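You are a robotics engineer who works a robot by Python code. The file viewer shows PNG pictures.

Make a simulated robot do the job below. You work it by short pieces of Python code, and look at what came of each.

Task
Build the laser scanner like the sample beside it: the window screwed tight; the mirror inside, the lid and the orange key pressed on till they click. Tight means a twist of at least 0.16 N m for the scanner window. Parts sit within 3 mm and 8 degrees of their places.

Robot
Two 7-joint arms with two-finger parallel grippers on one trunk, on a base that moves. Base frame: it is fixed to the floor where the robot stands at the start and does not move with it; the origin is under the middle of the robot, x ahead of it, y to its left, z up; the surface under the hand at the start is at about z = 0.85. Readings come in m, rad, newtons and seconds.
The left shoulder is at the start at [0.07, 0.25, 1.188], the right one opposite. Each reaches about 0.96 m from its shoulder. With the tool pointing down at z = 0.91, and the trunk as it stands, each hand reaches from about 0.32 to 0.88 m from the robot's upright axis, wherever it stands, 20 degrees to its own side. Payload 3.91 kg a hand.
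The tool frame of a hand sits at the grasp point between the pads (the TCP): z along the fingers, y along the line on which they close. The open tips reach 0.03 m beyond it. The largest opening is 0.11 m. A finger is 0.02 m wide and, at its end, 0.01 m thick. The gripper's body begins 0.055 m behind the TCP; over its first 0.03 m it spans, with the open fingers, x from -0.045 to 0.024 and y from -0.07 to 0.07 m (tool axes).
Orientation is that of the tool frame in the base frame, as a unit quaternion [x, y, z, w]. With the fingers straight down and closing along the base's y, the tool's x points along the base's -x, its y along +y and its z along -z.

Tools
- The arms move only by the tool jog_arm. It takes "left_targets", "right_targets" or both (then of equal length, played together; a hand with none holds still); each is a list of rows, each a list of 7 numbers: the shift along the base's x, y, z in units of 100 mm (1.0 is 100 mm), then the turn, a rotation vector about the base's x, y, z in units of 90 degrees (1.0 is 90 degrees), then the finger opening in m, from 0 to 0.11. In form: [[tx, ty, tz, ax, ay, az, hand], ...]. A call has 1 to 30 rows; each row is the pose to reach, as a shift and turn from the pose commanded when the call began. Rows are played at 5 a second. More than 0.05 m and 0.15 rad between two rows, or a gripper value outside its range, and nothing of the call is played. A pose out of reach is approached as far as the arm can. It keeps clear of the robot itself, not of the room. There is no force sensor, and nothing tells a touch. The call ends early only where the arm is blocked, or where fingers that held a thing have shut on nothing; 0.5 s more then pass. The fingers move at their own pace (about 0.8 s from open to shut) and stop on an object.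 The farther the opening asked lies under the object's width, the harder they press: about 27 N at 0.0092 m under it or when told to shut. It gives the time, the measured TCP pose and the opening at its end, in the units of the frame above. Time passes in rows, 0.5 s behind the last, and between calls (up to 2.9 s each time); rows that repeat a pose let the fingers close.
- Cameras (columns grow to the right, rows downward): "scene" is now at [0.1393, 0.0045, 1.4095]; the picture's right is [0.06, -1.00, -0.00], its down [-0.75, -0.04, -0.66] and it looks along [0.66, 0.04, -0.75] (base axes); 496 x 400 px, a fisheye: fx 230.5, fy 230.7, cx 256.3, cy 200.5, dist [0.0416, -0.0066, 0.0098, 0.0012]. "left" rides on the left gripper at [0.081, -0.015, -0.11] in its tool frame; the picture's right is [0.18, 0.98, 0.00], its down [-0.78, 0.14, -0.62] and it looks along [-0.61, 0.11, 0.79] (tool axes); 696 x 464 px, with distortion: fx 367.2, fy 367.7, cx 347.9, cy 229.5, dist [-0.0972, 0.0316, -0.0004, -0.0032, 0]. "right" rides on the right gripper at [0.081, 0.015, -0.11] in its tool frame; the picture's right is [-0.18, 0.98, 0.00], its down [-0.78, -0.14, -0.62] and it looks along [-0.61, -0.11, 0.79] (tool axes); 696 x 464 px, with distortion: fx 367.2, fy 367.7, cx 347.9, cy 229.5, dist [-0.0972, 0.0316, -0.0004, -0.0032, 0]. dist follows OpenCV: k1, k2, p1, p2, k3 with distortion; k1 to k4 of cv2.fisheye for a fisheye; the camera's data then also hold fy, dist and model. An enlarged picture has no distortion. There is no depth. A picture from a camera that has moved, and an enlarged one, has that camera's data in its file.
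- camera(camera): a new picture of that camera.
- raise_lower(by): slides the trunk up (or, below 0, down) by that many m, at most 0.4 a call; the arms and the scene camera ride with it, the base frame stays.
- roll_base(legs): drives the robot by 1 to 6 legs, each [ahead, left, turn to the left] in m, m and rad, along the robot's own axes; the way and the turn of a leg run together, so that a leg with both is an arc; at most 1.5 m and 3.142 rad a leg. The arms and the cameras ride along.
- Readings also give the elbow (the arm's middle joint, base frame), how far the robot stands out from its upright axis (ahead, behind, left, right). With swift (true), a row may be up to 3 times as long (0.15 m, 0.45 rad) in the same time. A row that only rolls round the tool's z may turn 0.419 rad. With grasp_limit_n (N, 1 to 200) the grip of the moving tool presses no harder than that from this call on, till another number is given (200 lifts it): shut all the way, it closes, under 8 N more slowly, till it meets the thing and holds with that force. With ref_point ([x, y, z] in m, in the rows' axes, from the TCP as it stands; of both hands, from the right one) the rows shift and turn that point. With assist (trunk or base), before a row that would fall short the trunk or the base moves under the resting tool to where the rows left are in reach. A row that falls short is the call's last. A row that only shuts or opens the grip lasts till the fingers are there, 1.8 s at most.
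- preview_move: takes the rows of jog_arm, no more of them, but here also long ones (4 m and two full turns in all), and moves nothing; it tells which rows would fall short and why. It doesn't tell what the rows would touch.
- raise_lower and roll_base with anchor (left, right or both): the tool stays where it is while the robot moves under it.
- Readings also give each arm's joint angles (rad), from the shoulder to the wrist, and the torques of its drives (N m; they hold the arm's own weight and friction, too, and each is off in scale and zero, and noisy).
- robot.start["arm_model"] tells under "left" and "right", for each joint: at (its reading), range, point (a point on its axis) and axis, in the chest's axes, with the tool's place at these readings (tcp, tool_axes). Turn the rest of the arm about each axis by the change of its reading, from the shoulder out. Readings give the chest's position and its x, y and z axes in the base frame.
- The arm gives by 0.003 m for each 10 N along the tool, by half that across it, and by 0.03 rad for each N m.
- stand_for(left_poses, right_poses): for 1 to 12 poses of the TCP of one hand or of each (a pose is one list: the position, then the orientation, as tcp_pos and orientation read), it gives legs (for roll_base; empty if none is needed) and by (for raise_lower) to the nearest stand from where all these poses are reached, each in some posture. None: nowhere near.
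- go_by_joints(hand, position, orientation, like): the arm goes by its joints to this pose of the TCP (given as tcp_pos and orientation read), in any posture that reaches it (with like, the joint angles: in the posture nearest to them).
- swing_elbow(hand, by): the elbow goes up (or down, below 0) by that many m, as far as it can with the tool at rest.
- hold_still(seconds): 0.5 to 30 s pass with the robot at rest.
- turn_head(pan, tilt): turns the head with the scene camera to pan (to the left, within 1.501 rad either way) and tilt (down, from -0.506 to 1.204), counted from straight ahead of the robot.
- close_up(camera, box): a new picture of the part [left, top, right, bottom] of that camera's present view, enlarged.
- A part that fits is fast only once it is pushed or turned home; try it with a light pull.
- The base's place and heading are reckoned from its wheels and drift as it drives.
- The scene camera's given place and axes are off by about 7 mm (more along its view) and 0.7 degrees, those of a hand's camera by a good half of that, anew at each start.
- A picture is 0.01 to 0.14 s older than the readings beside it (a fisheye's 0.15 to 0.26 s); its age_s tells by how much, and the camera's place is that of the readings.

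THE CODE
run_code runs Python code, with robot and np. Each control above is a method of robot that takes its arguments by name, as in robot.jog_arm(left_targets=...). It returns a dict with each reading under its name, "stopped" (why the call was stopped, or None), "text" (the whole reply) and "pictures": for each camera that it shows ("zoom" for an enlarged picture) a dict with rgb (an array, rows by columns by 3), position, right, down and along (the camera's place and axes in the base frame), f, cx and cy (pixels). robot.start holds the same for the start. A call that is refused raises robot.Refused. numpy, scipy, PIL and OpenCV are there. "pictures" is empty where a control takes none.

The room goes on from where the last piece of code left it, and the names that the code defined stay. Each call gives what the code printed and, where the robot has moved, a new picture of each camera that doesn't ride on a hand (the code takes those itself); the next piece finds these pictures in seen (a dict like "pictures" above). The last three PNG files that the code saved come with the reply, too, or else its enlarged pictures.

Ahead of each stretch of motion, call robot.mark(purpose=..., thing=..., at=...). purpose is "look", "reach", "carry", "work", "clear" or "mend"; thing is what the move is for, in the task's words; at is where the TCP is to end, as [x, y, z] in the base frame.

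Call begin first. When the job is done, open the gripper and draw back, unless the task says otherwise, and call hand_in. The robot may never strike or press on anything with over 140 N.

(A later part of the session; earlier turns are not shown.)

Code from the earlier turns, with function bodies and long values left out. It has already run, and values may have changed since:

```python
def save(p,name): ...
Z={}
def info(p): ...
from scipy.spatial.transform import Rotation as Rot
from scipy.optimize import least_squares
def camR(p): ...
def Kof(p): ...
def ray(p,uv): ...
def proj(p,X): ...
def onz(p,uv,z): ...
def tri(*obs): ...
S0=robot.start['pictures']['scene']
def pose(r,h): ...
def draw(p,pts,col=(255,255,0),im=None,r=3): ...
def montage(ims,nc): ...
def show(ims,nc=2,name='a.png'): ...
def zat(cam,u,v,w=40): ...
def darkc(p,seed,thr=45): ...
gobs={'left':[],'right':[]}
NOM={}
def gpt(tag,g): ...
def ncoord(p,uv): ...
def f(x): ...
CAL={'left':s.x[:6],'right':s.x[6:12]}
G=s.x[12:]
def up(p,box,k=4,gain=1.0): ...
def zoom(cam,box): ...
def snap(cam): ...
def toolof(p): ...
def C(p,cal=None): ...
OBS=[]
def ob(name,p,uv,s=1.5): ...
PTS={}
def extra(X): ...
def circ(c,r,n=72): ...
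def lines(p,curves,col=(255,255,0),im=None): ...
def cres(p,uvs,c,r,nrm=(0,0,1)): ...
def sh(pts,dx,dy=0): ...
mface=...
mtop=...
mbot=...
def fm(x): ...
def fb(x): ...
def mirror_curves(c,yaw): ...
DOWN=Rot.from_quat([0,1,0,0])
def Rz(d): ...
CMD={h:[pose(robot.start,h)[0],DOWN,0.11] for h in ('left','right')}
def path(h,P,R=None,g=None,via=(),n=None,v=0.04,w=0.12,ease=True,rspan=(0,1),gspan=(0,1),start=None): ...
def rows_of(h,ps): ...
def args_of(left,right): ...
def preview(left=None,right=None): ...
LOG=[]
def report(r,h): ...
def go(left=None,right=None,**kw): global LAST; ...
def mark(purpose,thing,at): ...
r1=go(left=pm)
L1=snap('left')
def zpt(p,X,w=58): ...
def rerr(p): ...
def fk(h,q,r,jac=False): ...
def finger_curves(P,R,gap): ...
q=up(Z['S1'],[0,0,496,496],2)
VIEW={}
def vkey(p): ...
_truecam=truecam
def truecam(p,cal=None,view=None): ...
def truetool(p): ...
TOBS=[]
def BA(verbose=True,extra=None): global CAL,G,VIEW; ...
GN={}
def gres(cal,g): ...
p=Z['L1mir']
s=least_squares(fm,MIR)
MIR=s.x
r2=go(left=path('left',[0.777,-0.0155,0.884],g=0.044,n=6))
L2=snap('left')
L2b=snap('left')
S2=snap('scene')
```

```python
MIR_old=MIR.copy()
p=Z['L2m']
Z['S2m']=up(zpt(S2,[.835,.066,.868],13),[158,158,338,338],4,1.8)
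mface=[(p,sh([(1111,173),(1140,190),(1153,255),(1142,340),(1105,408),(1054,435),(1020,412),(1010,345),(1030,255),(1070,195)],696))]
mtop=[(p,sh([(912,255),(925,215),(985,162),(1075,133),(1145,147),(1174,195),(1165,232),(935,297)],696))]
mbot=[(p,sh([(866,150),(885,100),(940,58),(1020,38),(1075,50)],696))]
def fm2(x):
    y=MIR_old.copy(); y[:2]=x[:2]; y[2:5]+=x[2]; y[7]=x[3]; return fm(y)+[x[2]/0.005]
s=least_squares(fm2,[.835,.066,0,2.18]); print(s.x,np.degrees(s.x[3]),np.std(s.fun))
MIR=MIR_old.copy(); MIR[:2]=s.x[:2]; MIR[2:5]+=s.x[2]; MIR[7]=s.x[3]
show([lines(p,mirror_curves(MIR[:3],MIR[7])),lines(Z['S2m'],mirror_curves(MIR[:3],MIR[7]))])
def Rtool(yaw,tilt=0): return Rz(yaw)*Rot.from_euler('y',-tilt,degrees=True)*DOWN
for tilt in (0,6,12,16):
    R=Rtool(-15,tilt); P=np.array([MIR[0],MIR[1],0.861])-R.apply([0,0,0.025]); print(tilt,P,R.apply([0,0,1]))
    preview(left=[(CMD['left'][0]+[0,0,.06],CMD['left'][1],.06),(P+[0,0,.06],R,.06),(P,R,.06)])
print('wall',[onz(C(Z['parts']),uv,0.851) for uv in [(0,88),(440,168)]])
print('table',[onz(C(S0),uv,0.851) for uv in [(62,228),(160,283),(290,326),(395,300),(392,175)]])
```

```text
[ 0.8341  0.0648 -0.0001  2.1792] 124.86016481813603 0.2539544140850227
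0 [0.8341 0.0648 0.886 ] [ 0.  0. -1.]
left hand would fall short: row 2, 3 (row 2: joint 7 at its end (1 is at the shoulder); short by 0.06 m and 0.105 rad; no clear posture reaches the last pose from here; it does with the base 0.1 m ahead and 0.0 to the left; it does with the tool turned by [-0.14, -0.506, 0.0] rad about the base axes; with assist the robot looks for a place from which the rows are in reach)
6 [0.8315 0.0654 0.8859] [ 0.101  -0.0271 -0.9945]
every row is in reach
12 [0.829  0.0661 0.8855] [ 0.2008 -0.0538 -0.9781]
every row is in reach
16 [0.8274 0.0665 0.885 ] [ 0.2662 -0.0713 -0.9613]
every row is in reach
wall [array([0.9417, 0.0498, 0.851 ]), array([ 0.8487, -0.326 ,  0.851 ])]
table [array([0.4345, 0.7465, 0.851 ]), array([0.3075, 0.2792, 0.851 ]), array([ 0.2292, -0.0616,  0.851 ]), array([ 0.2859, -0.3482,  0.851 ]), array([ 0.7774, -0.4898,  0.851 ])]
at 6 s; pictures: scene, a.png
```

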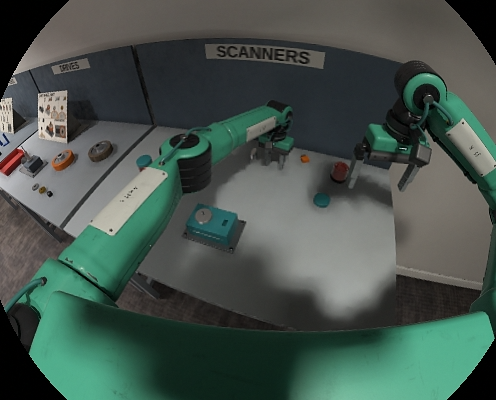

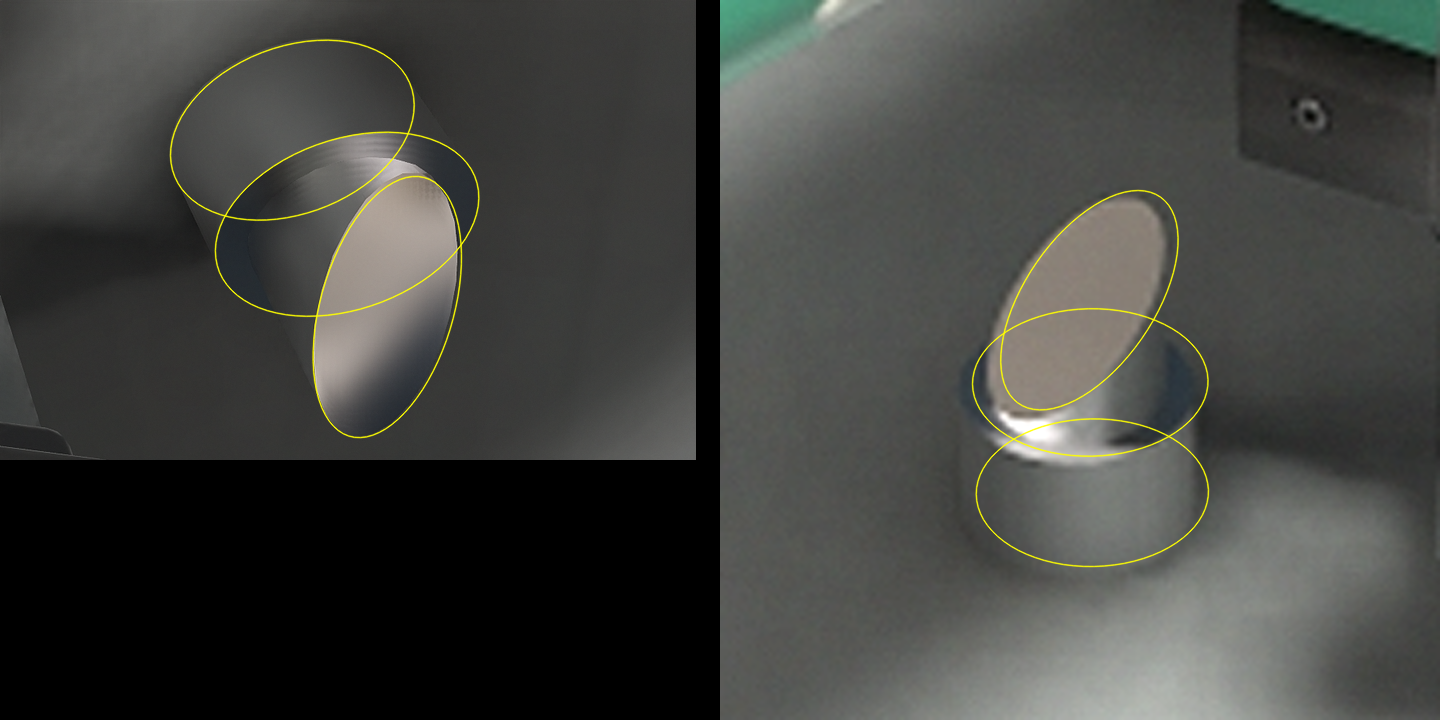

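```python
TM=9; YP=-15
Rm=Rtool(YP,TM); Pm=np.array([MIR[0]-0.001,MIR[1]+0.0005,0.860])-Rm.apply([0,0,0.025])
mark('mend','mirror',Pm)
r3=go(left=path('left',Pm+[0,0,0.048],Rm,0.056,via=[[.777,-.0155,.97],[Pm[0],Pm[1],.97]],n=9,rspan=(.2,.9)))
L3=snap('left'); print(toolof(L3)[0],rerr(L3))
Z['L3mir']=zpt(L3,[MIR[0],MIR[1],0.868],70)
show([L3,lines(Z['L3mir'],mirror_curves(MIR[:3],MIR[7]))])
```

```text
left t 8.4 pos [0.8267 0.0657 0.9328] err mm [-2.6 -0.6  0.1] rot err deg [ 0.09  0.42 -0.11] gap 0.0557
  q [1.504, 0.049, -1.644, 0.599, -1.592, 1.323, -2.847] tau [31.19, -0.96, 6.3, -0.42, 0.27, -0.22, 0.09]
[0.8271 0.0666 0.9341] [ 0.15  0.31 -0.1 ]
at 8 s; pictures: scene, a.png
```

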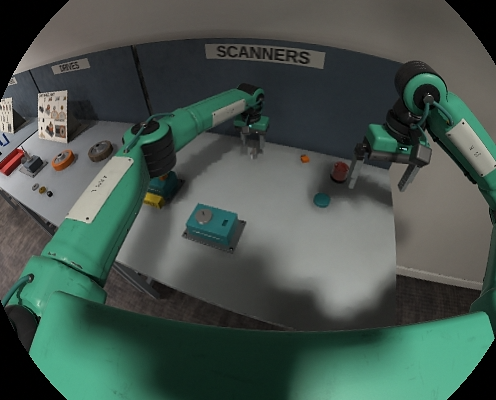

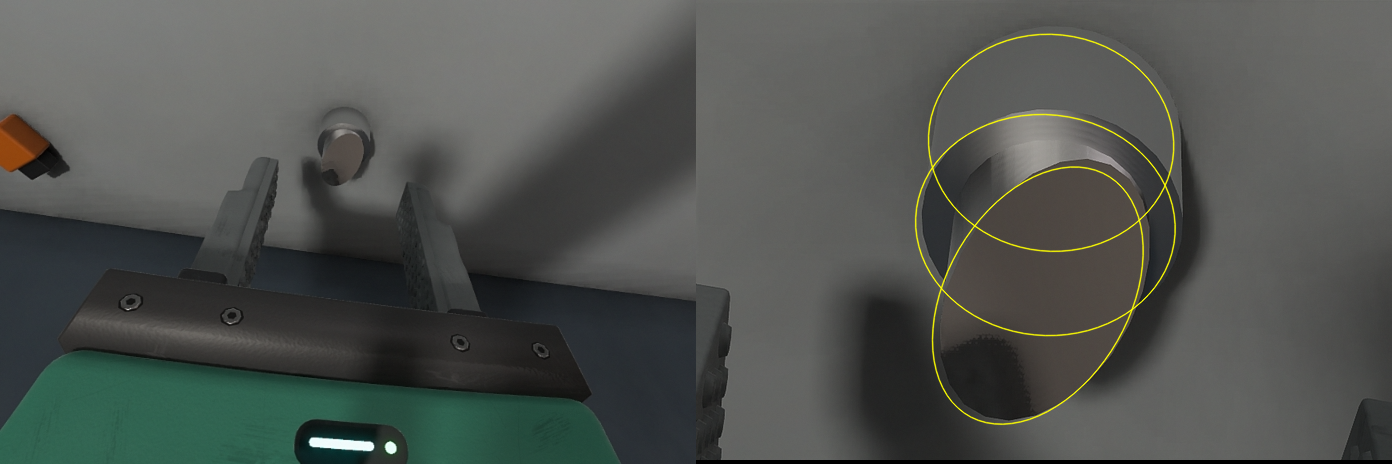

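```python
Z['L3key']=zoom('left',[0,105,110,185])
mark('reach','mirror',Pm+[0.002,0,0])
r4=go(left=path('left',Pm+[0.002,0,0],g=0.044,n=5))
L4=snap('left'); print(toolof(L4)[0],rerr(L4))
Z['L4mir']=zpt(L4,[MIR[0],MIR[1],0.872],90)
show([L4,lines(Z['L4mir'],mirror_curves(MIR[:3],MIR[7])),Z['L3key']])
```

```text
left t 9.9 pos [0.8285 0.0676 0.8849] err mm [-2.8  1.3  0.2] rot err deg [ 0.19  0.29 -0.1 ] gap 0.0438
  q [1.44, 0.009, -1.655, 0.508, -1.604, 1.264, -2.892] tau [30.24, -1.94, 5.0, -0.79, 0.21, -0.24, 0.23]
[0.8283 0.0674 0.8849] [0.38 0.17 0.05]
at 10 s; pictures: scene, a.png
```

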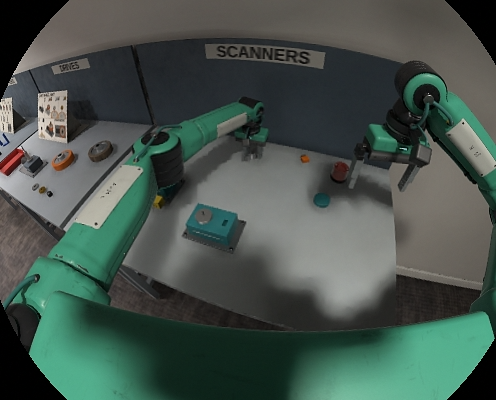

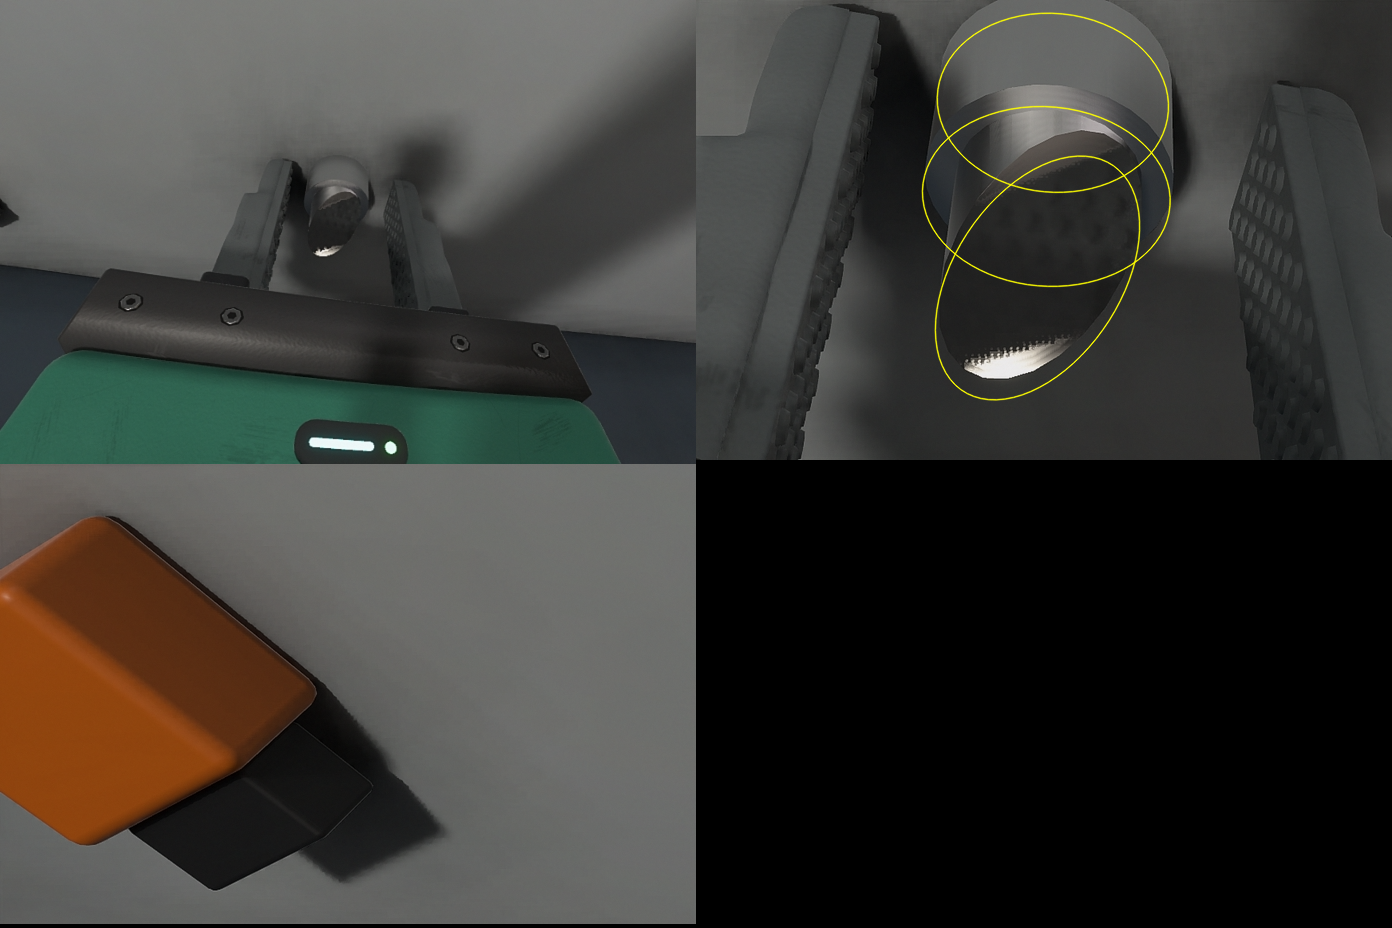

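```python
def grip(h,g,n=1): return [(CMD[h][0],CMD[h][1],g)]*n
r5=go(left=grip('left',0.0))
L5=snap('left'); print(toolof(L5)[0],rerr(L5))
Z['L5mir']=zoom('left',[250,140,430,265])
Rp=Rtool(YP+41,TM)
off=Rp.apply([0,0,0.025]); Pp=np.array([0.495,0.180,0.916+0.009])-off
print(Pp)
preview(left=[(CMD['left'][0]+[0,0,.1],Rm,0),(Pp+[0,0,.07],Rp,0),(Pp,Rp,0)])
show([L5,lines(Z['L5mir'],mirror_curves(MIR[:3],MIR[7]))])
```

```text
left t 10.4 pos [0.8307 0.0672 0.8847] err mm [-0.6  0.9  0. ] rot err deg [-0.01  0.43 -0.23] gap 0.0267
  q [1.438, 0.005, -1.651, 0.501, -1.602, 1.264, -2.897] tau [30.89, -1.62, 5.36, 0.23, 0.19, -0.15, 0.23]
[0.8299 0.0665 0.8866] [ 0.19  0.28 -0.16]
[0.4915 0.1783 0.9497]
every row is in reach
at 10 s; pictures: scene, a.png
```

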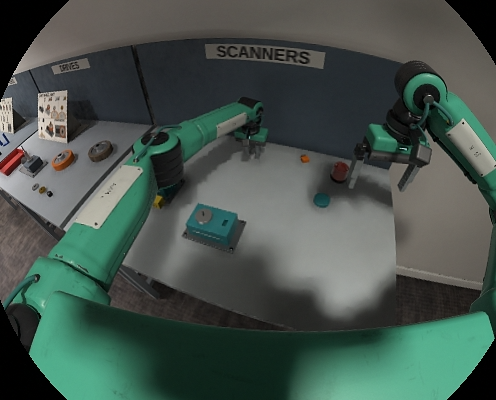

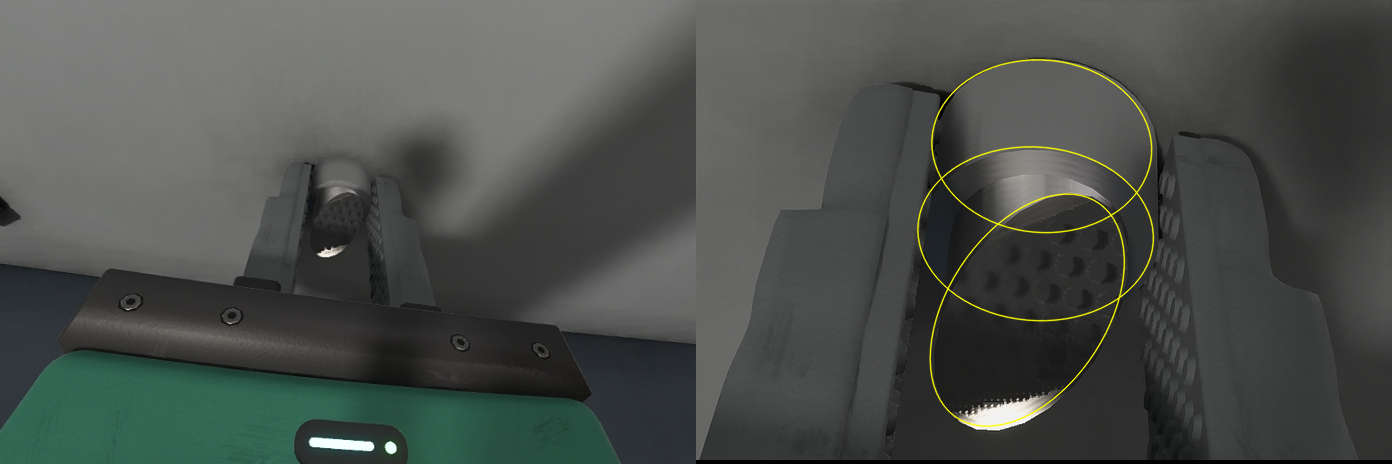

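```python
mark('carry','mirror',Pp)
P0=CMD['left'][0]
r6=go(left=path('left',Pp+[0,0,0.05],Rp,via=[P0+[0,0,.15],Pp+[0,0,.11]],n=15,rspan=(.1,.9)))
L6=snap('left'); print(toolof(L6)[0],rerr(L6))
Z['L6mir']=zoom('left',[250,140,430,265]); Z['L6pin']=zpt(L6,[.495,.18,.916],85)
show([L6,Z['L6mir'],lines(Z['L6pin'],[circ([.495,.18,.916],.0234),circ([.495,.18,.93],.003)]),Z['L6pin']])
```

```text
left t 14.6 pos [0.4905 0.1808 0.9985] err mm [-1.   2.5 -1.2] rot err deg [-0.2   0.13 -0.28] gap 0.0267
  q [1.691, 0.801, -1.707, 2.161, -1.682, 1.517, -1.328] tau [18.95, -1.48, 10.38, -0.78, 0.02, -0.11, 0.31]
[0.4891 0.1785 0.9999] [-0.14  0.24 -0.18]
at 15 s; pictures: scene, a.png
```

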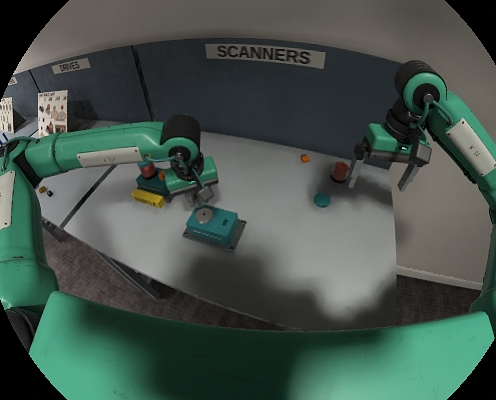

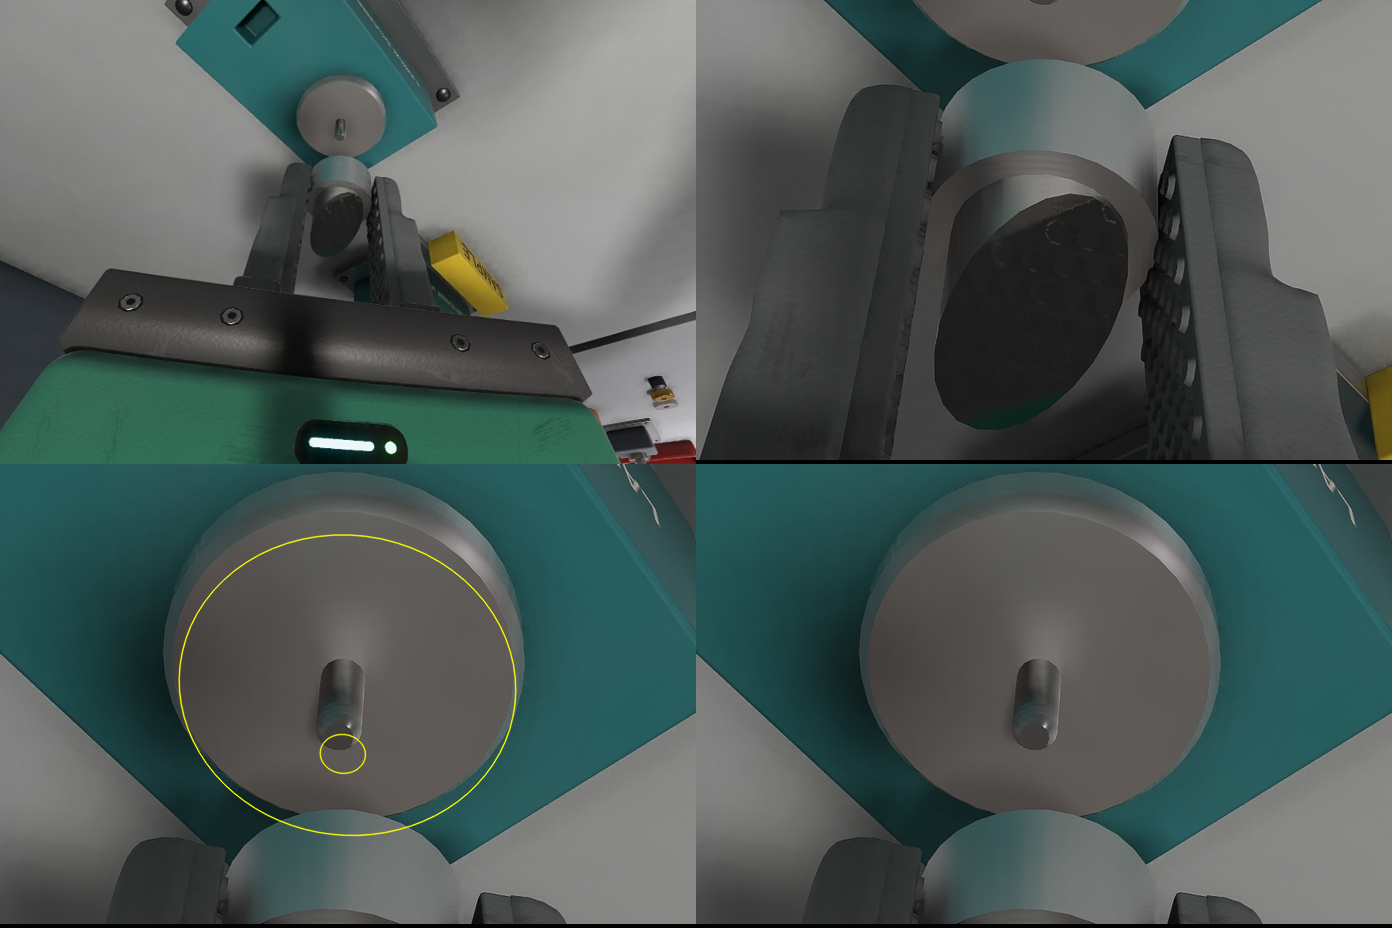

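```python
Z['L6a']=zoom('left',[160,0,290,86]); Z['L6b']=zoom('left',[385,68,501,145]); Z['L6c']=zat('left',341,128,58)
S6=snap('scene'); Z['S6']=up(zpt(S6,[.495,.17,.935],20),[0,0,496,496],2,1.3)
show([Z['L6a'],Z['L6b'],Z['L6c']]); show([Z['S6']],1,'b.png')
Z['base2']=up(Z['base'],[20,70,470,440],3,1.3); show([Z['base2']],1,'c.png')
```

```text
at 15 s; pictures: a.png, b.png, c.png
```

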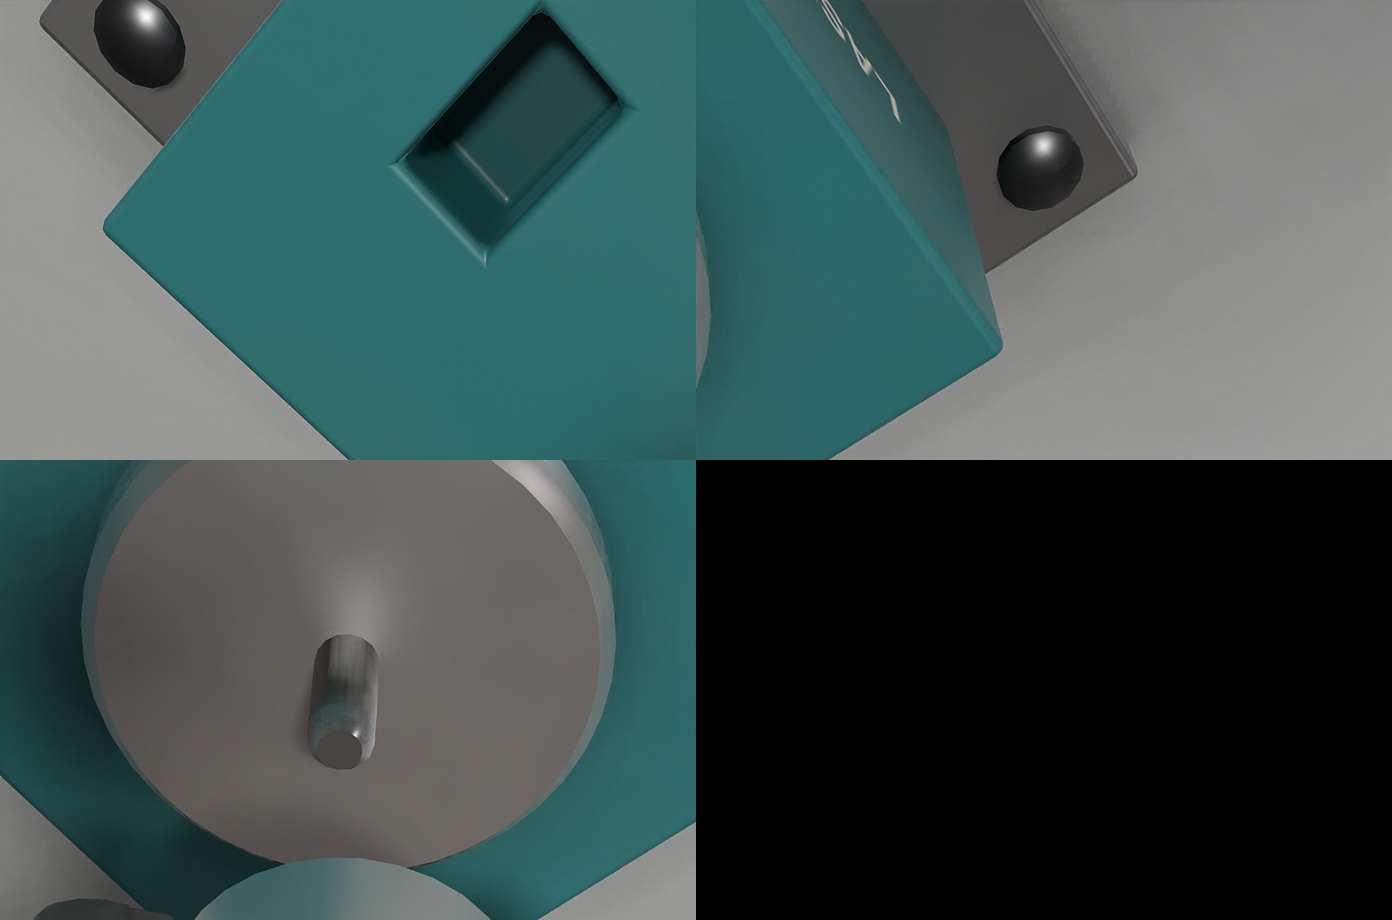

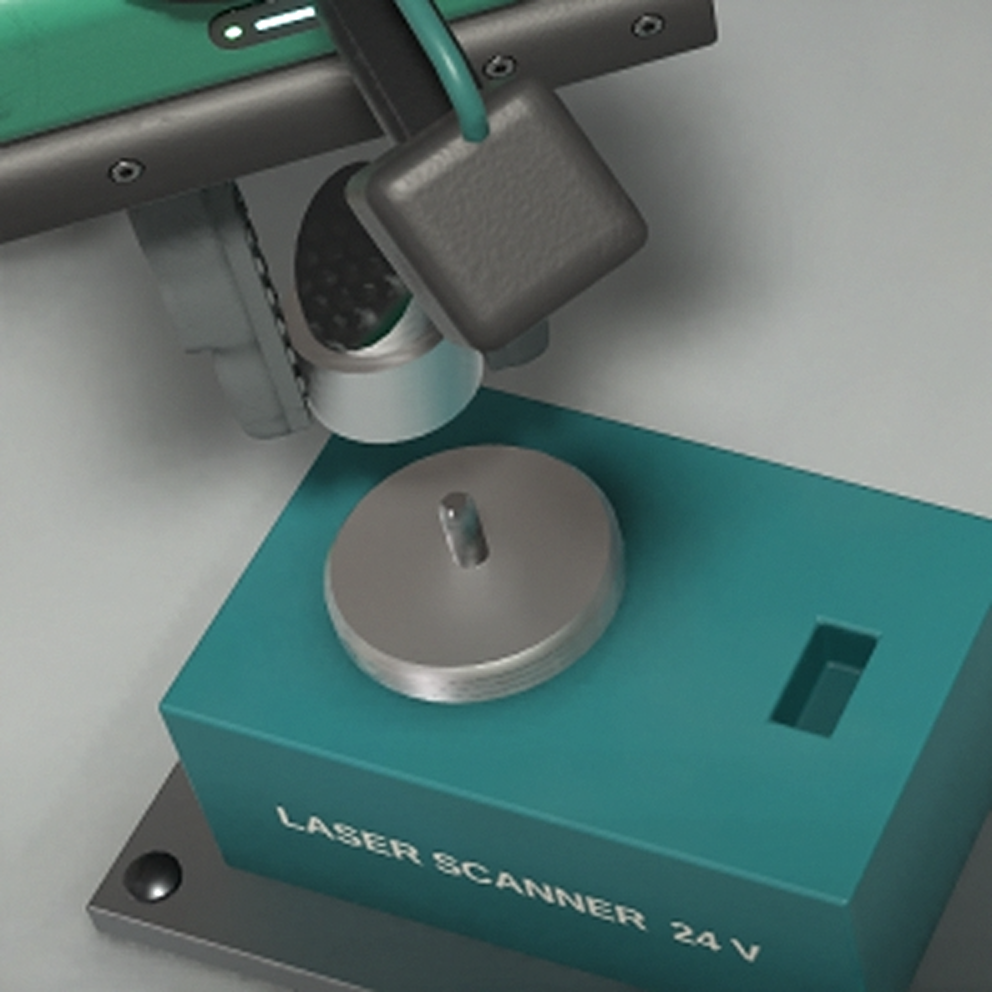

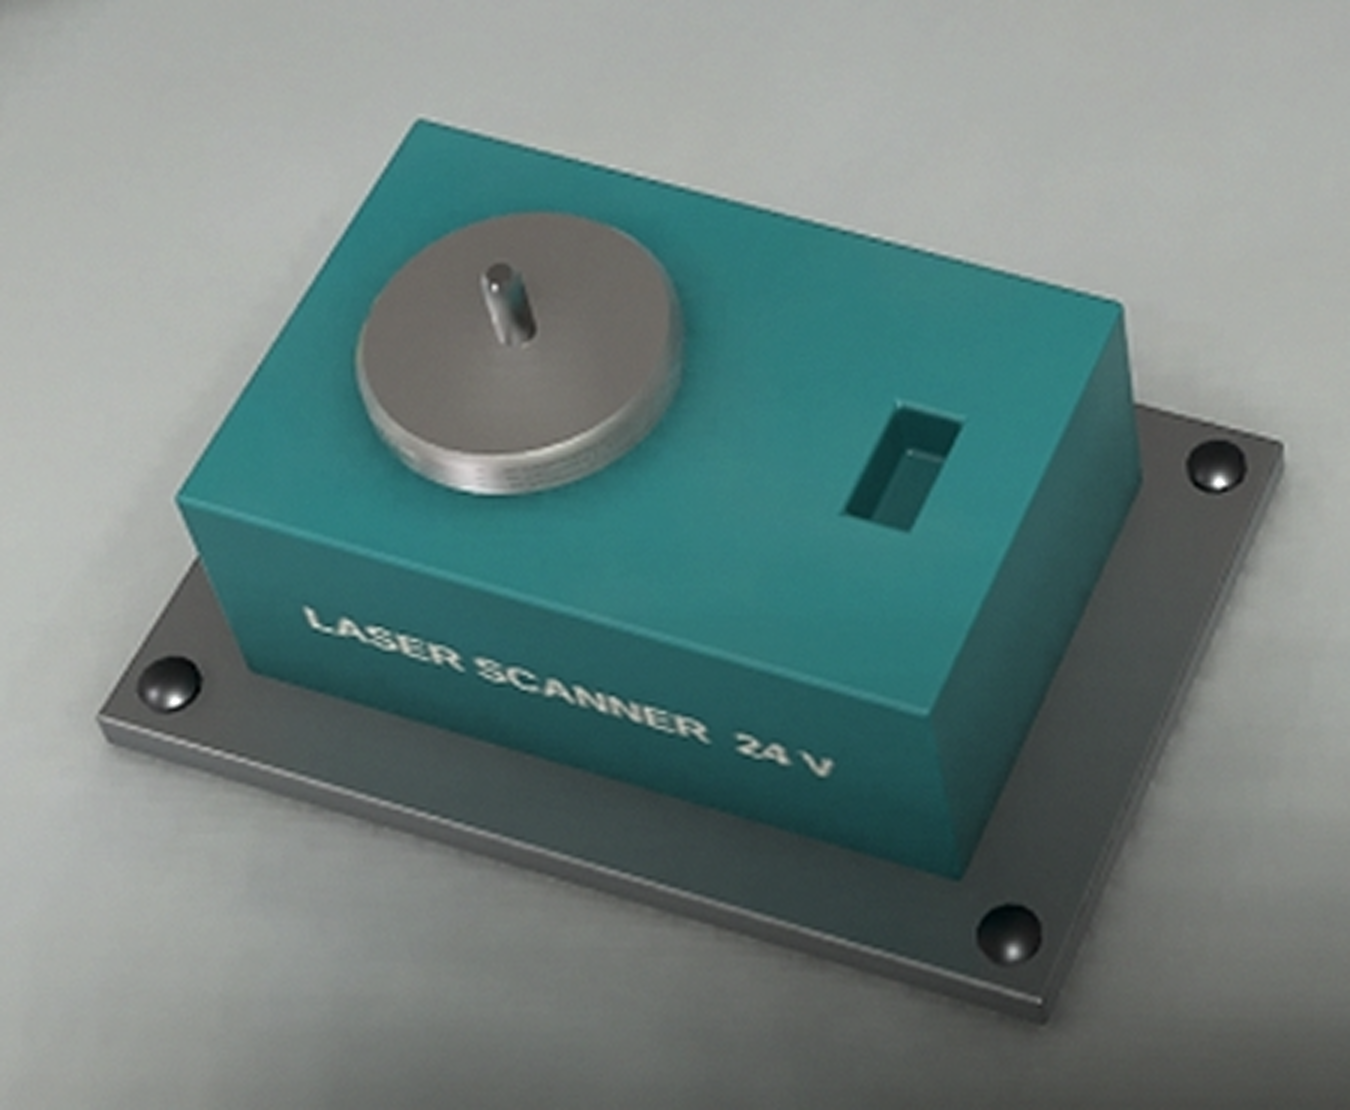

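```python
TREAD={}
def BA(verbose=True,extra=None,views=True):
    global CAL,G,VIEW
    names=sorted({o[0] for o in OBS}); names=[n for n in names if sum(o[0]==n for o in OBS)>1]
    X0=np.array([PTS[n] if n in PTS else tri(*[(C(o[1]),o[2]) for o in OBS if o[0]==n])[0] for n in names])
    ob_=[o for o in OBS if o[0] in names]; vs=sorted({vkey(o[1]) for o in ob_}|{vkey(o[0]) for o in TOBS}|{vkey(o[2]) for o in TOBS}); nX=25+3*len(names)
    ks=[vkey(o[1]) for o in ob_]; tn=[ncoord(o[0],o[1]) for o in TOBS]
    def f(x):
        cal={'left':x[:6],'right':x[6:12],'scene':x[12:18]}; g=x[18:25]; X=dict(zip(names,x[25:nX].reshape(-1,3))); V=dict(zip(vs,x[nX:].reshape(-1,6)))
        out=[];cache={}
        for k,(n,p,uv,c,s) in zip(ks,ob_):
            if k not in cache: cache[k]=truecam(p,cal,V)
            t,Rc=cache[k]; v=Rc.T@(X[n]-t); d=np.linalg.norm(v); out+=list((v/d-c)/np.hypot(s,0.0002/d))
        for c,(p,uv,hp,x_) in zip(tn,TOBS):
            if isinstance(x_,tuple): x_=gpt(x_,g)
            t,Rc=truecam(p,cal,V); P,Rt=toolof(hp); dv=V[vkey(hp)]
            v=Rc.T@(P+dv[:3]+Rot.from_rotvec(dv[3:]).apply(Rt@x_)-t); out+=list((v/np.linalg.norm(v)-c)/0.0006)
        out+=gres(cal,g)+list(x[12:15]/[.005,.005,.009])+list(x[15:18]/0.012)
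        for k,d in V.items():
            out+=list(d[:3]/0.0012)+list(d[3:]/(0.001 if k[0]=='scene' else 0.002))
            if k in TREAD: out+=list((d[:3]-TREAD[k][:3])/0.0012)+list((d[3:]-TREAD[k][3:])/0.002)
        if extra: out+=extra(X)
        return np.array(out)
    s=least_squares(f,np.r_[CAL['left'],CAL['right'],CAL['scene'],G,X0.ravel(),np.concatenate([VIEW.get(k,np.zeros(6)) for k in vs])],x_scale=0.001,max_nfev=5)
    x=s.x; CAL={'left':x[:6],'right':x[6:12],'scene':x[12:18]}; G=x[18:25]; VIEW.update(zip(vs,x[nX:].reshape(-1,6)))
    sd=np.sqrt(np.diag(np.linalg.inv(s.jac.T@s.jac)))*1000
    PTS.update(zip(names,x[25:nX].reshape(-1,3)))
    print('cost',round(s.cost,1),'n',len(ob_))
    for i,k in enumerate(CAL): print(k,(CAL[k]*1000).round(1),sd[6*i:6*i+6].round(1))
    print('G',G*1000)
    rr=np.linalg.norm(s.fun[:3*(len(ob_)+len(TOBS))].reshape(-1,3),axis=1); print('tobs',rr[len(ob_):].round(1))
    for i,n in enumerate(names):
        if verbose is True or (verbose and n.startswith(verbose)): print(n,PTS[n],sd[25+3*i:28+3*i].round(1),[round(float(r),1) for r,o in zip(rr,ob_) if o[0]==n])
    if views:
        for k in vs: print(k[0],np.array(k[1:4]),(VIEW[k]*1000).round(1))
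def tie(p,r):
    P,Rt=toolof(p); Pr,Rr=pose(r,p['cam']); TREAD[vkey(p)]=np.r_[Pr-P,(Rr*Rot.from_matrix(Rt).inv()).as_rotvec()]
    VIEW.setdefault(vkey(p),TREAD[vkey(p)]/2)
tie(L1,r1);tie(L3,r3);tie(L4,r4);tie(L5,r5);tie(L6,r6)
B=Z['base2']; S=Z['S6']; A_=Z['L6a']; B_=Z['L6b']
for n,lst in {'b_fr':[(B,(1122,303)),(A_,(103,228))],'b_nl':[(B,(177,498)),(S,(160,708)),(B_,(1003-696,350))],
 'b_bolt_fr':[(A_,(140,40))],'b_pl_fr':[(A_,(39,21))],'b_bolt_nl':[(B,(169,684)),(S,(153,877)),(B_,(1040-696,168))],
 'b_pl_nl':[(B,(98,716)),(S,(87,907)),(B_,(1137-696,176))],'b_pin':[(B,(498,273)),(S,(455,503)),(Z['L6c'],(340,290))],
 'b_sl_fl':[(B,(897,400)),(S,(818,617)),(A_,(486,264))],'b_sl_fr':[(B,(968,418)),(S,(883,633)),(A_,(390,164))],'b_sl_nl':[(B,(839,517)),(S,(765,724)),(A_,(635,109))],
 'k2':[(Z['L3key'],(215,426))],'k3':[(Z['L3key'],(323,372))],'k1':[(Z['L3key'],(8,136))]}.items():
    for p,uv in lst: ob(n,p,uv,2.5 if n[0]=='b' else 4)
for uv,i in (((124,171),3),((499,67),1),((647,24),0)): TOBS.append((S,uv,L6,('s',i)))
_ex=extra
def extra(X): return _ex(X)+[(X['b_fr'][2]-X['b_nl'][2])/.0002,(X['b_bolt_fr'][2]-X['b_bolt_nl'][2])/.0002,(X['b_pl_fr'][2]-X['b_pl_nl'][2])/.0002]+[(X['b_fr'][2]+.0003-X[n][2])/.0003 for n in ('b_sl_fl','b_sl_fr','b_sl_nl')]
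BA(('b','k','m'),extra=extra)
p=Z['L6mir']
mface=[(p,sh([(1078,194),(1115,212),(1128,265),(1112,335),(1060,402),(990,430),(948,410),(935,355),(957,285),(1020,215)],696)),(S,[(296,265),(305,320),(345,350),(310,205),(355,163)])]
mtop=[(p,sh([(935,192),(975,162),(1035,150),(1100,168),(1145,205)],696))]
mbot=[(p,sh([(945,108),(985,71),(1040,59),(1100,72),(1143,108)],696)),(S,[(322,425),(350,439),(390,442),(440,428),(475,398)])]
def fm2(x):
    y=MIR_old.copy(); y[:2]=x[:2]; y[2:5]+=x[2]-y[2]; y[7]=x[3]; y[5]=x[4]; return fm(y)
s=least_squares(fm2,[.495,.18,.966,2.9,.014]); print(s.x,np.degrees(s.x[3]),s.fun.round(1))
HUB=s.x[:3]; Pt,Rt=truetool(L6); HUB_T=Rt.inv().apply(HUB-Pt); print('hub in tool',HUB_T,'pin-hub',PTS['b_pin']-HUB,'tool',Pt,'cmd',CMD['left'][0])
show([lines(p,mirror_curves(HUB,s.x[3])),lines(S,mirror_curves(HUB,s.x[3]))[100:560,100:796]])
```

```text
cost 563.2 n 60
left [ 3.   5.7  2.2  9.1  9.4 -0.3] [0.5 0.1 0.7 0.6 2.7 0.8]
right [-2.8  0.1 10.6 -9.8 14.  -6. ] [0.5 0.1 0.7 0.6 2.8 0.9]
scene [-16.7  18.8 -22.2   3.7   9.    0.1] [1.8 2.2 2.2 3.  2.3 1.8]
G [ 28.0702 -65.3717  21.262   38.8163   9.2001  29.7158  -1.454 ]
tobs [ 0.2 16.5 11.3  2.2]
b_bolt_fr [0.5166 0.0779 0.845 ] [1.  0.7 1.6] [0.3, 0.3, 0.1]
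b_bolt_nl [0.4634 0.2461 0.845 ] [0.9 0.9 1.6] [0.9, 1.4, 0.5]
b_fr [0.5143 0.091  0.8925] [0.9 0.7 1.4] [0.9, 1.2, 1.1, 1.9]
b_nl [0.4681 0.2351 0.8924] [0.8 0.9 1.4] [1.5, 2.0, 1.4]
b_pin [0.5019 0.188  0.9089] [1.8 1.1 2.8] [0.3, 1.0, 0.8]
b_pl_fr [0.5226 0.067  0.8439] [1.  0.7 1.6] [0.5, 0.6, 0.4]
b_pl_nl [0.4573 0.2567 0.8438] [0.9 1.  1.6] [1.5, 1.6, 0.5]
b_sl_fl [0.4932 0.1248 0.8927] [0.9 0.7 1.4] [1.2, 0.9, 1.6]
b_sl_fr [0.4902 0.1129 0.8928] [0.9 0.7 1.4] [1.5, 0.8, 1.7]
b_sl_nl [0.4705 0.1306 0.8926] [0.9 0.7 1.4] [1.6, 1.9, 2.5]
k1 [ 0.8127 -0.1301  0.8575] [1.1 1.3 1.6] [0.8, 0.6, 1.3, 0.7]
k2 [ 0.8516 -0.1409  0.855 ] [1.4 1.4 1.7] [1.9, 1.0, 0.8]
k3 [ 0.8447 -0.1222  0.8551] [1.3 1.3 1.7] [1.4, 0.7, 0.7]
mirf [ 0.7828 -0.0195  0.8712] [1.  0.8 1.5] [0.7, 0.4, 0.6]
left [0.4108 0.1234 1.0957] [-0.9  3.2 -3.6  3.6  5.   0.3]
left [0.5829 0.2171 1.3151] [ 2.2  3.2  4.1  0.7 -3.4  0.7]
left [0.704  0.0029 1.0645] [ 1.1 -3.3  0.1 -1.6  0.1  0. ]
left [0.7319 0.0761 1.03  ] [-0.1 -0.9  0.1 -1.   0.9 -0.1]
right [ 0.369  -0.2042  1.2426] [ 0.4 -3.1 -1.5 -4.5 -0.4 -0.3]
scene [0.1388 0.0045 1.4096] [-4.3  0.4  2.5 -1.3 -2.  -0.3]
scene [0.1393 0.0045 1.4095] [ 2.9  0.3 -3.2  1.2  2.2  0.2]
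scene [0.1398 0.0029 1.4103] [ 0.2  0.1  0.3  0.  -0.2  0.1]
[0.5057 0.1937 0.9425 3.0567 0.0167] 175.13747090425375 [ 0.4  0.7  0.3  0.3  0.7  1.8  2.5  2.2  1.  -0.   1.1  2.4  2.   0.2
 -0.4 -0.4 -0.8 -1.3 -2.2 -2.2  0.4  1.   0.8  0.3 -0.7  0.9  1.4  1.5
  1.2  0.2]
hub in tool [-0.0128  0.0029  0.0563] pin-hub [-0.0038 -0.0056 -0.0336] tool [0.4881 0.1816 0.9963] cmd [0.4915 0.1783 0.9997]
at 15 s; pictures: a.png
```

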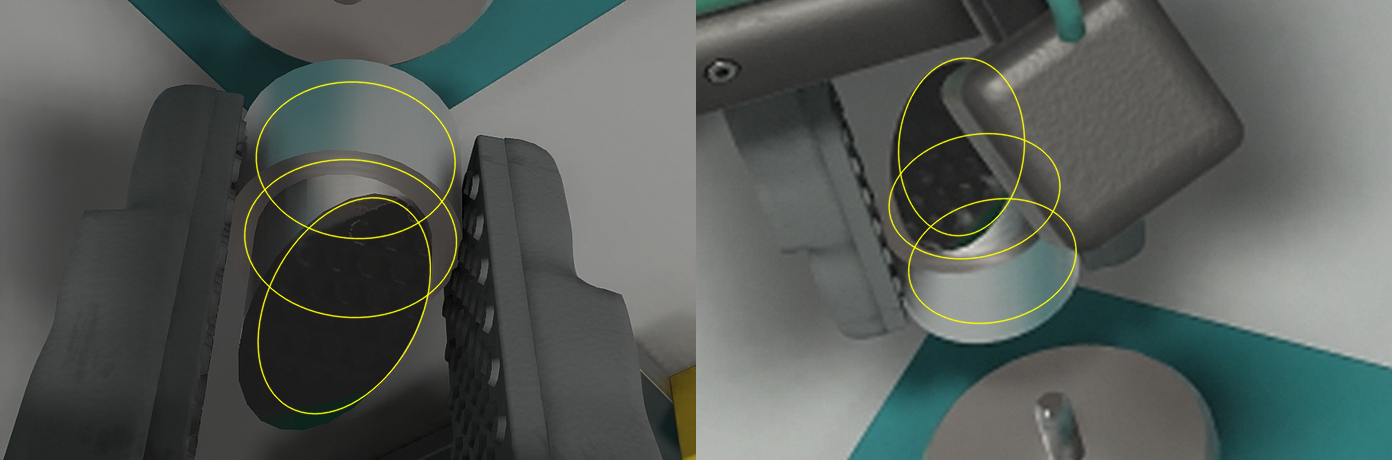

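```python
TOBS[1]=(S,(124,171),L6,('s',2))
BA(('b','k','m'),extra=extra)
s=least_squares(fm2,[.495,.18,.966,2.9,.014]); print(s.x,np.degrees(s.x[3]),s.fun.round(1))
HUB=s.x[:3]; Pt,Rt=truetool(L6); HUB_T=Rt.inv().apply(HUB-Pt); print('hub in tool',HUB_T,'pin-hub',PTS['b_pin']-HUB,'tool',Pt,'cmd',CMD['left'][0])
show([lines(p,mirror_curves(HUB,s.x[3])),lines(S,mirror_curves(HUB,s.x[3]))[100:560,100:796]])
```

```text
cost 23.0 n 60
left [  8.3   2.7  -3.    0.8  -1.8 -10. ] [0.5 0.1 0.7 0.6 2.7 0.8]
right [ 1.9  4.   6.6 -0.6  2.5  5.4] [0.5 0.2 0.7 0.7 2.8 0.9]
scene [  0.5   2.2 -11.9 -13.2 -14.6  -2.7] [1.9 2.2 2.1 3.1 2.4 1.8]
G [ 23.2937 -63.8139  25.1824  45.8789   9.6487  30.019    0.6698]
tobs [0.2 0.7 0.4 0.3]
b_bolt_fr [0.5152 0.0749 0.8589] [1.  0.7 1.6] [0.1, 0.2, 0.1]
b_bolt_nl [0.4621 0.2391 0.8589] [0.9 0.9 1.6] [0.4, 0.4, 0.5]
b_fr [0.5117 0.087  0.9073] [0.9 0.7 1.4] [0.5, 0.3, 0.5, 0.2]
b_nl [0.4658 0.2268 0.9073] [0.8 0.9 1.4] [0.4, 0.4, 0.6]
b_pin [0.4943 0.1788 0.9304] [2.  1.2 3.2] [0.3, 0.6, 0.2]
b_pl_fr [0.521  0.0642 0.8581] [1.  0.7 1.6] [0.2, 0.4, 0.3]
b_pl_nl [0.4559 0.2493 0.8581] [0.9 1.  1.6] [0.2, 0.2, 0.3]
b_sl_fl [0.4909 0.1198 0.9076] [0.9 0.7 1.4] [0.3, 0.2, 0.3]
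b_sl_fr [0.4881 0.1082 0.9076] [0.9 0.7 1.4] [0.0, 0.3, 0.2]
b_sl_nl [0.4689 0.1252 0.9076] [0.9 0.7 1.4] [0.6, 0.3, 0.6]
k1 [ 0.8079 -0.124   0.8651] [1.2 1.2 1.6] [0.7, 0.6, 0.4, 0.6]
k2 [ 0.8456 -0.1337  0.8628] [1.4 1.4 1.7] [0.0, 0.2, 0.2]
k3 [ 0.8388 -0.1156  0.8629] [1.3 1.3 1.7] [0.4, 0.4, 0.1]
mirf [ 0.7777 -0.0162  0.8788] [1.  0.8 1.5] [0.6, 0.2, 0.3]
left [0.4108 0.1234 1.0957] [ 1.3  1.1 -0.3 -1.1 -1.7 -1.2]
left [0.5829 0.2171 1.3151] [-0.3  0.1 -0.3  0.7  0.6  0.2]
left [0.704  0.0029 1.0645] [ 0.4 -1.3 -0.9 -0.7  0.4 -0.1]
left [0.7319 0.0761 1.03  ] [-0.6 -0.3 -1.  -0.3  1.  -0.3]
right [ 0.369  -0.2042  1.2426] [-0.3 -0.1  0.  -0.7 -0.2  0.9]
scene [0.1388 0.0045 1.4096] [0.2 0.2 0.1 0.4 0.1 0.1]
scene [0.1393 0.0045 1.4095] [-0.3  0.2  0.2 -0.2 -0.2  0.2]
scene [0.1398 0.0029 1.4103] [-0.1 -0.5 -0.2 -0.2  0.1 -0.2]
[0.4949 0.1819 0.9637 2.914  0.0143] 166.95867793532 [ 0.2  0.2 -0.1  0.1  0.3  0.2  0.3  0.1 -0.1 -0.2 -0.2  0.4  0.3 -0.2
 -0.1 -0.1 -0.3 -0.4 -0.9 -0.7  0.1  0.3  0.2  0.  -0.2  0.5  0.4  0.3
  0.4  0.4]
hub in tool [0.0005 0.0002 0.0362] pin-hub [-0.0006 -0.0031 -0.0333] tool [0.4904 0.1796 0.9996] cmd [0.4915 0.1783 0.9997]
at 15 s; pictures: a.png
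```

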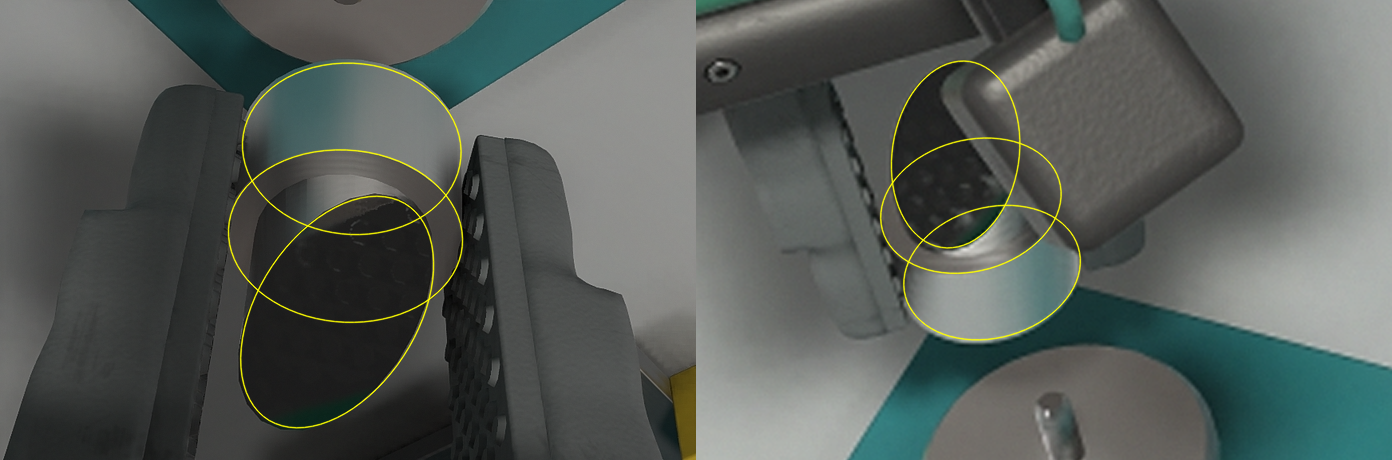

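```python
HUB_T=np.array([0.0018,0.0,0.034]); PIN=PTS['b_pin'].copy(); MYAW=s.x[3]
hub=Pt+Rt.apply(HUB_T); d=PIN+[0,0,0.0035]-hub; print(d)
mark('carry','mirror',CMD['left'][0]+d)
r7=go(left=path('left',CMD['left'][0]+d,n=4)+[(CMD['left'][0]+d,Rp,0)])
L7=snap('left'); tie(L7,r7); print(toolof(L7)[0],rerr(L7))
def ptzooms(p,names,key):
    ims=[]
    for n in names:
        z=zpt(p,PTS[n],58); u,v=proj(C(z),PTS[n])[0]; u0=int(np.clip(u-115,0,696-230)); v0=int(np.clip(v-115,0,460-230))
        z=up(z,[u0,v0,u0+230,v0+230],2,1.3); Z[key+n]=z; ims.append(draw(C(z),[PTS[n]],r=2)); print(n,proj(C(z),PTS[n])[0].round())
    return ims
show(ptzooms(L7,['b_fr','b_nl','b_sl_fl','b_sl_fr','b_sl_nl','b_pl_nl'],'L7'),3); show([L7],1,'b.png')
```

```text
[ 0.0008 -0.0022 -0.0318]
left t 15.8 pos [0.4905 0.1784 0.9689] err mm [-1.8  2.3  1. ] rot err deg [-0.2   0.13 -0.28] gap 0.0267
  q [1.662, 0.787, -1.758, 2.155, -1.74, 1.468, -1.309] tau [19.77, -1.85, 9.29, -0.41, -0.05, -0.22, 0.38]
[0.4893 0.1756 0.9688] [-0.09  0.1  -0.18]
b_fr [232. 232.]
b_nl [232. 232.]
b_sl_fl [231. 231.]
b_sl_fr [231. 231.]
b_sl_nl [231. 231.]
b_pl_nl [231. 231.]
at 16 s; pictures: scene, a.png, b.png
```

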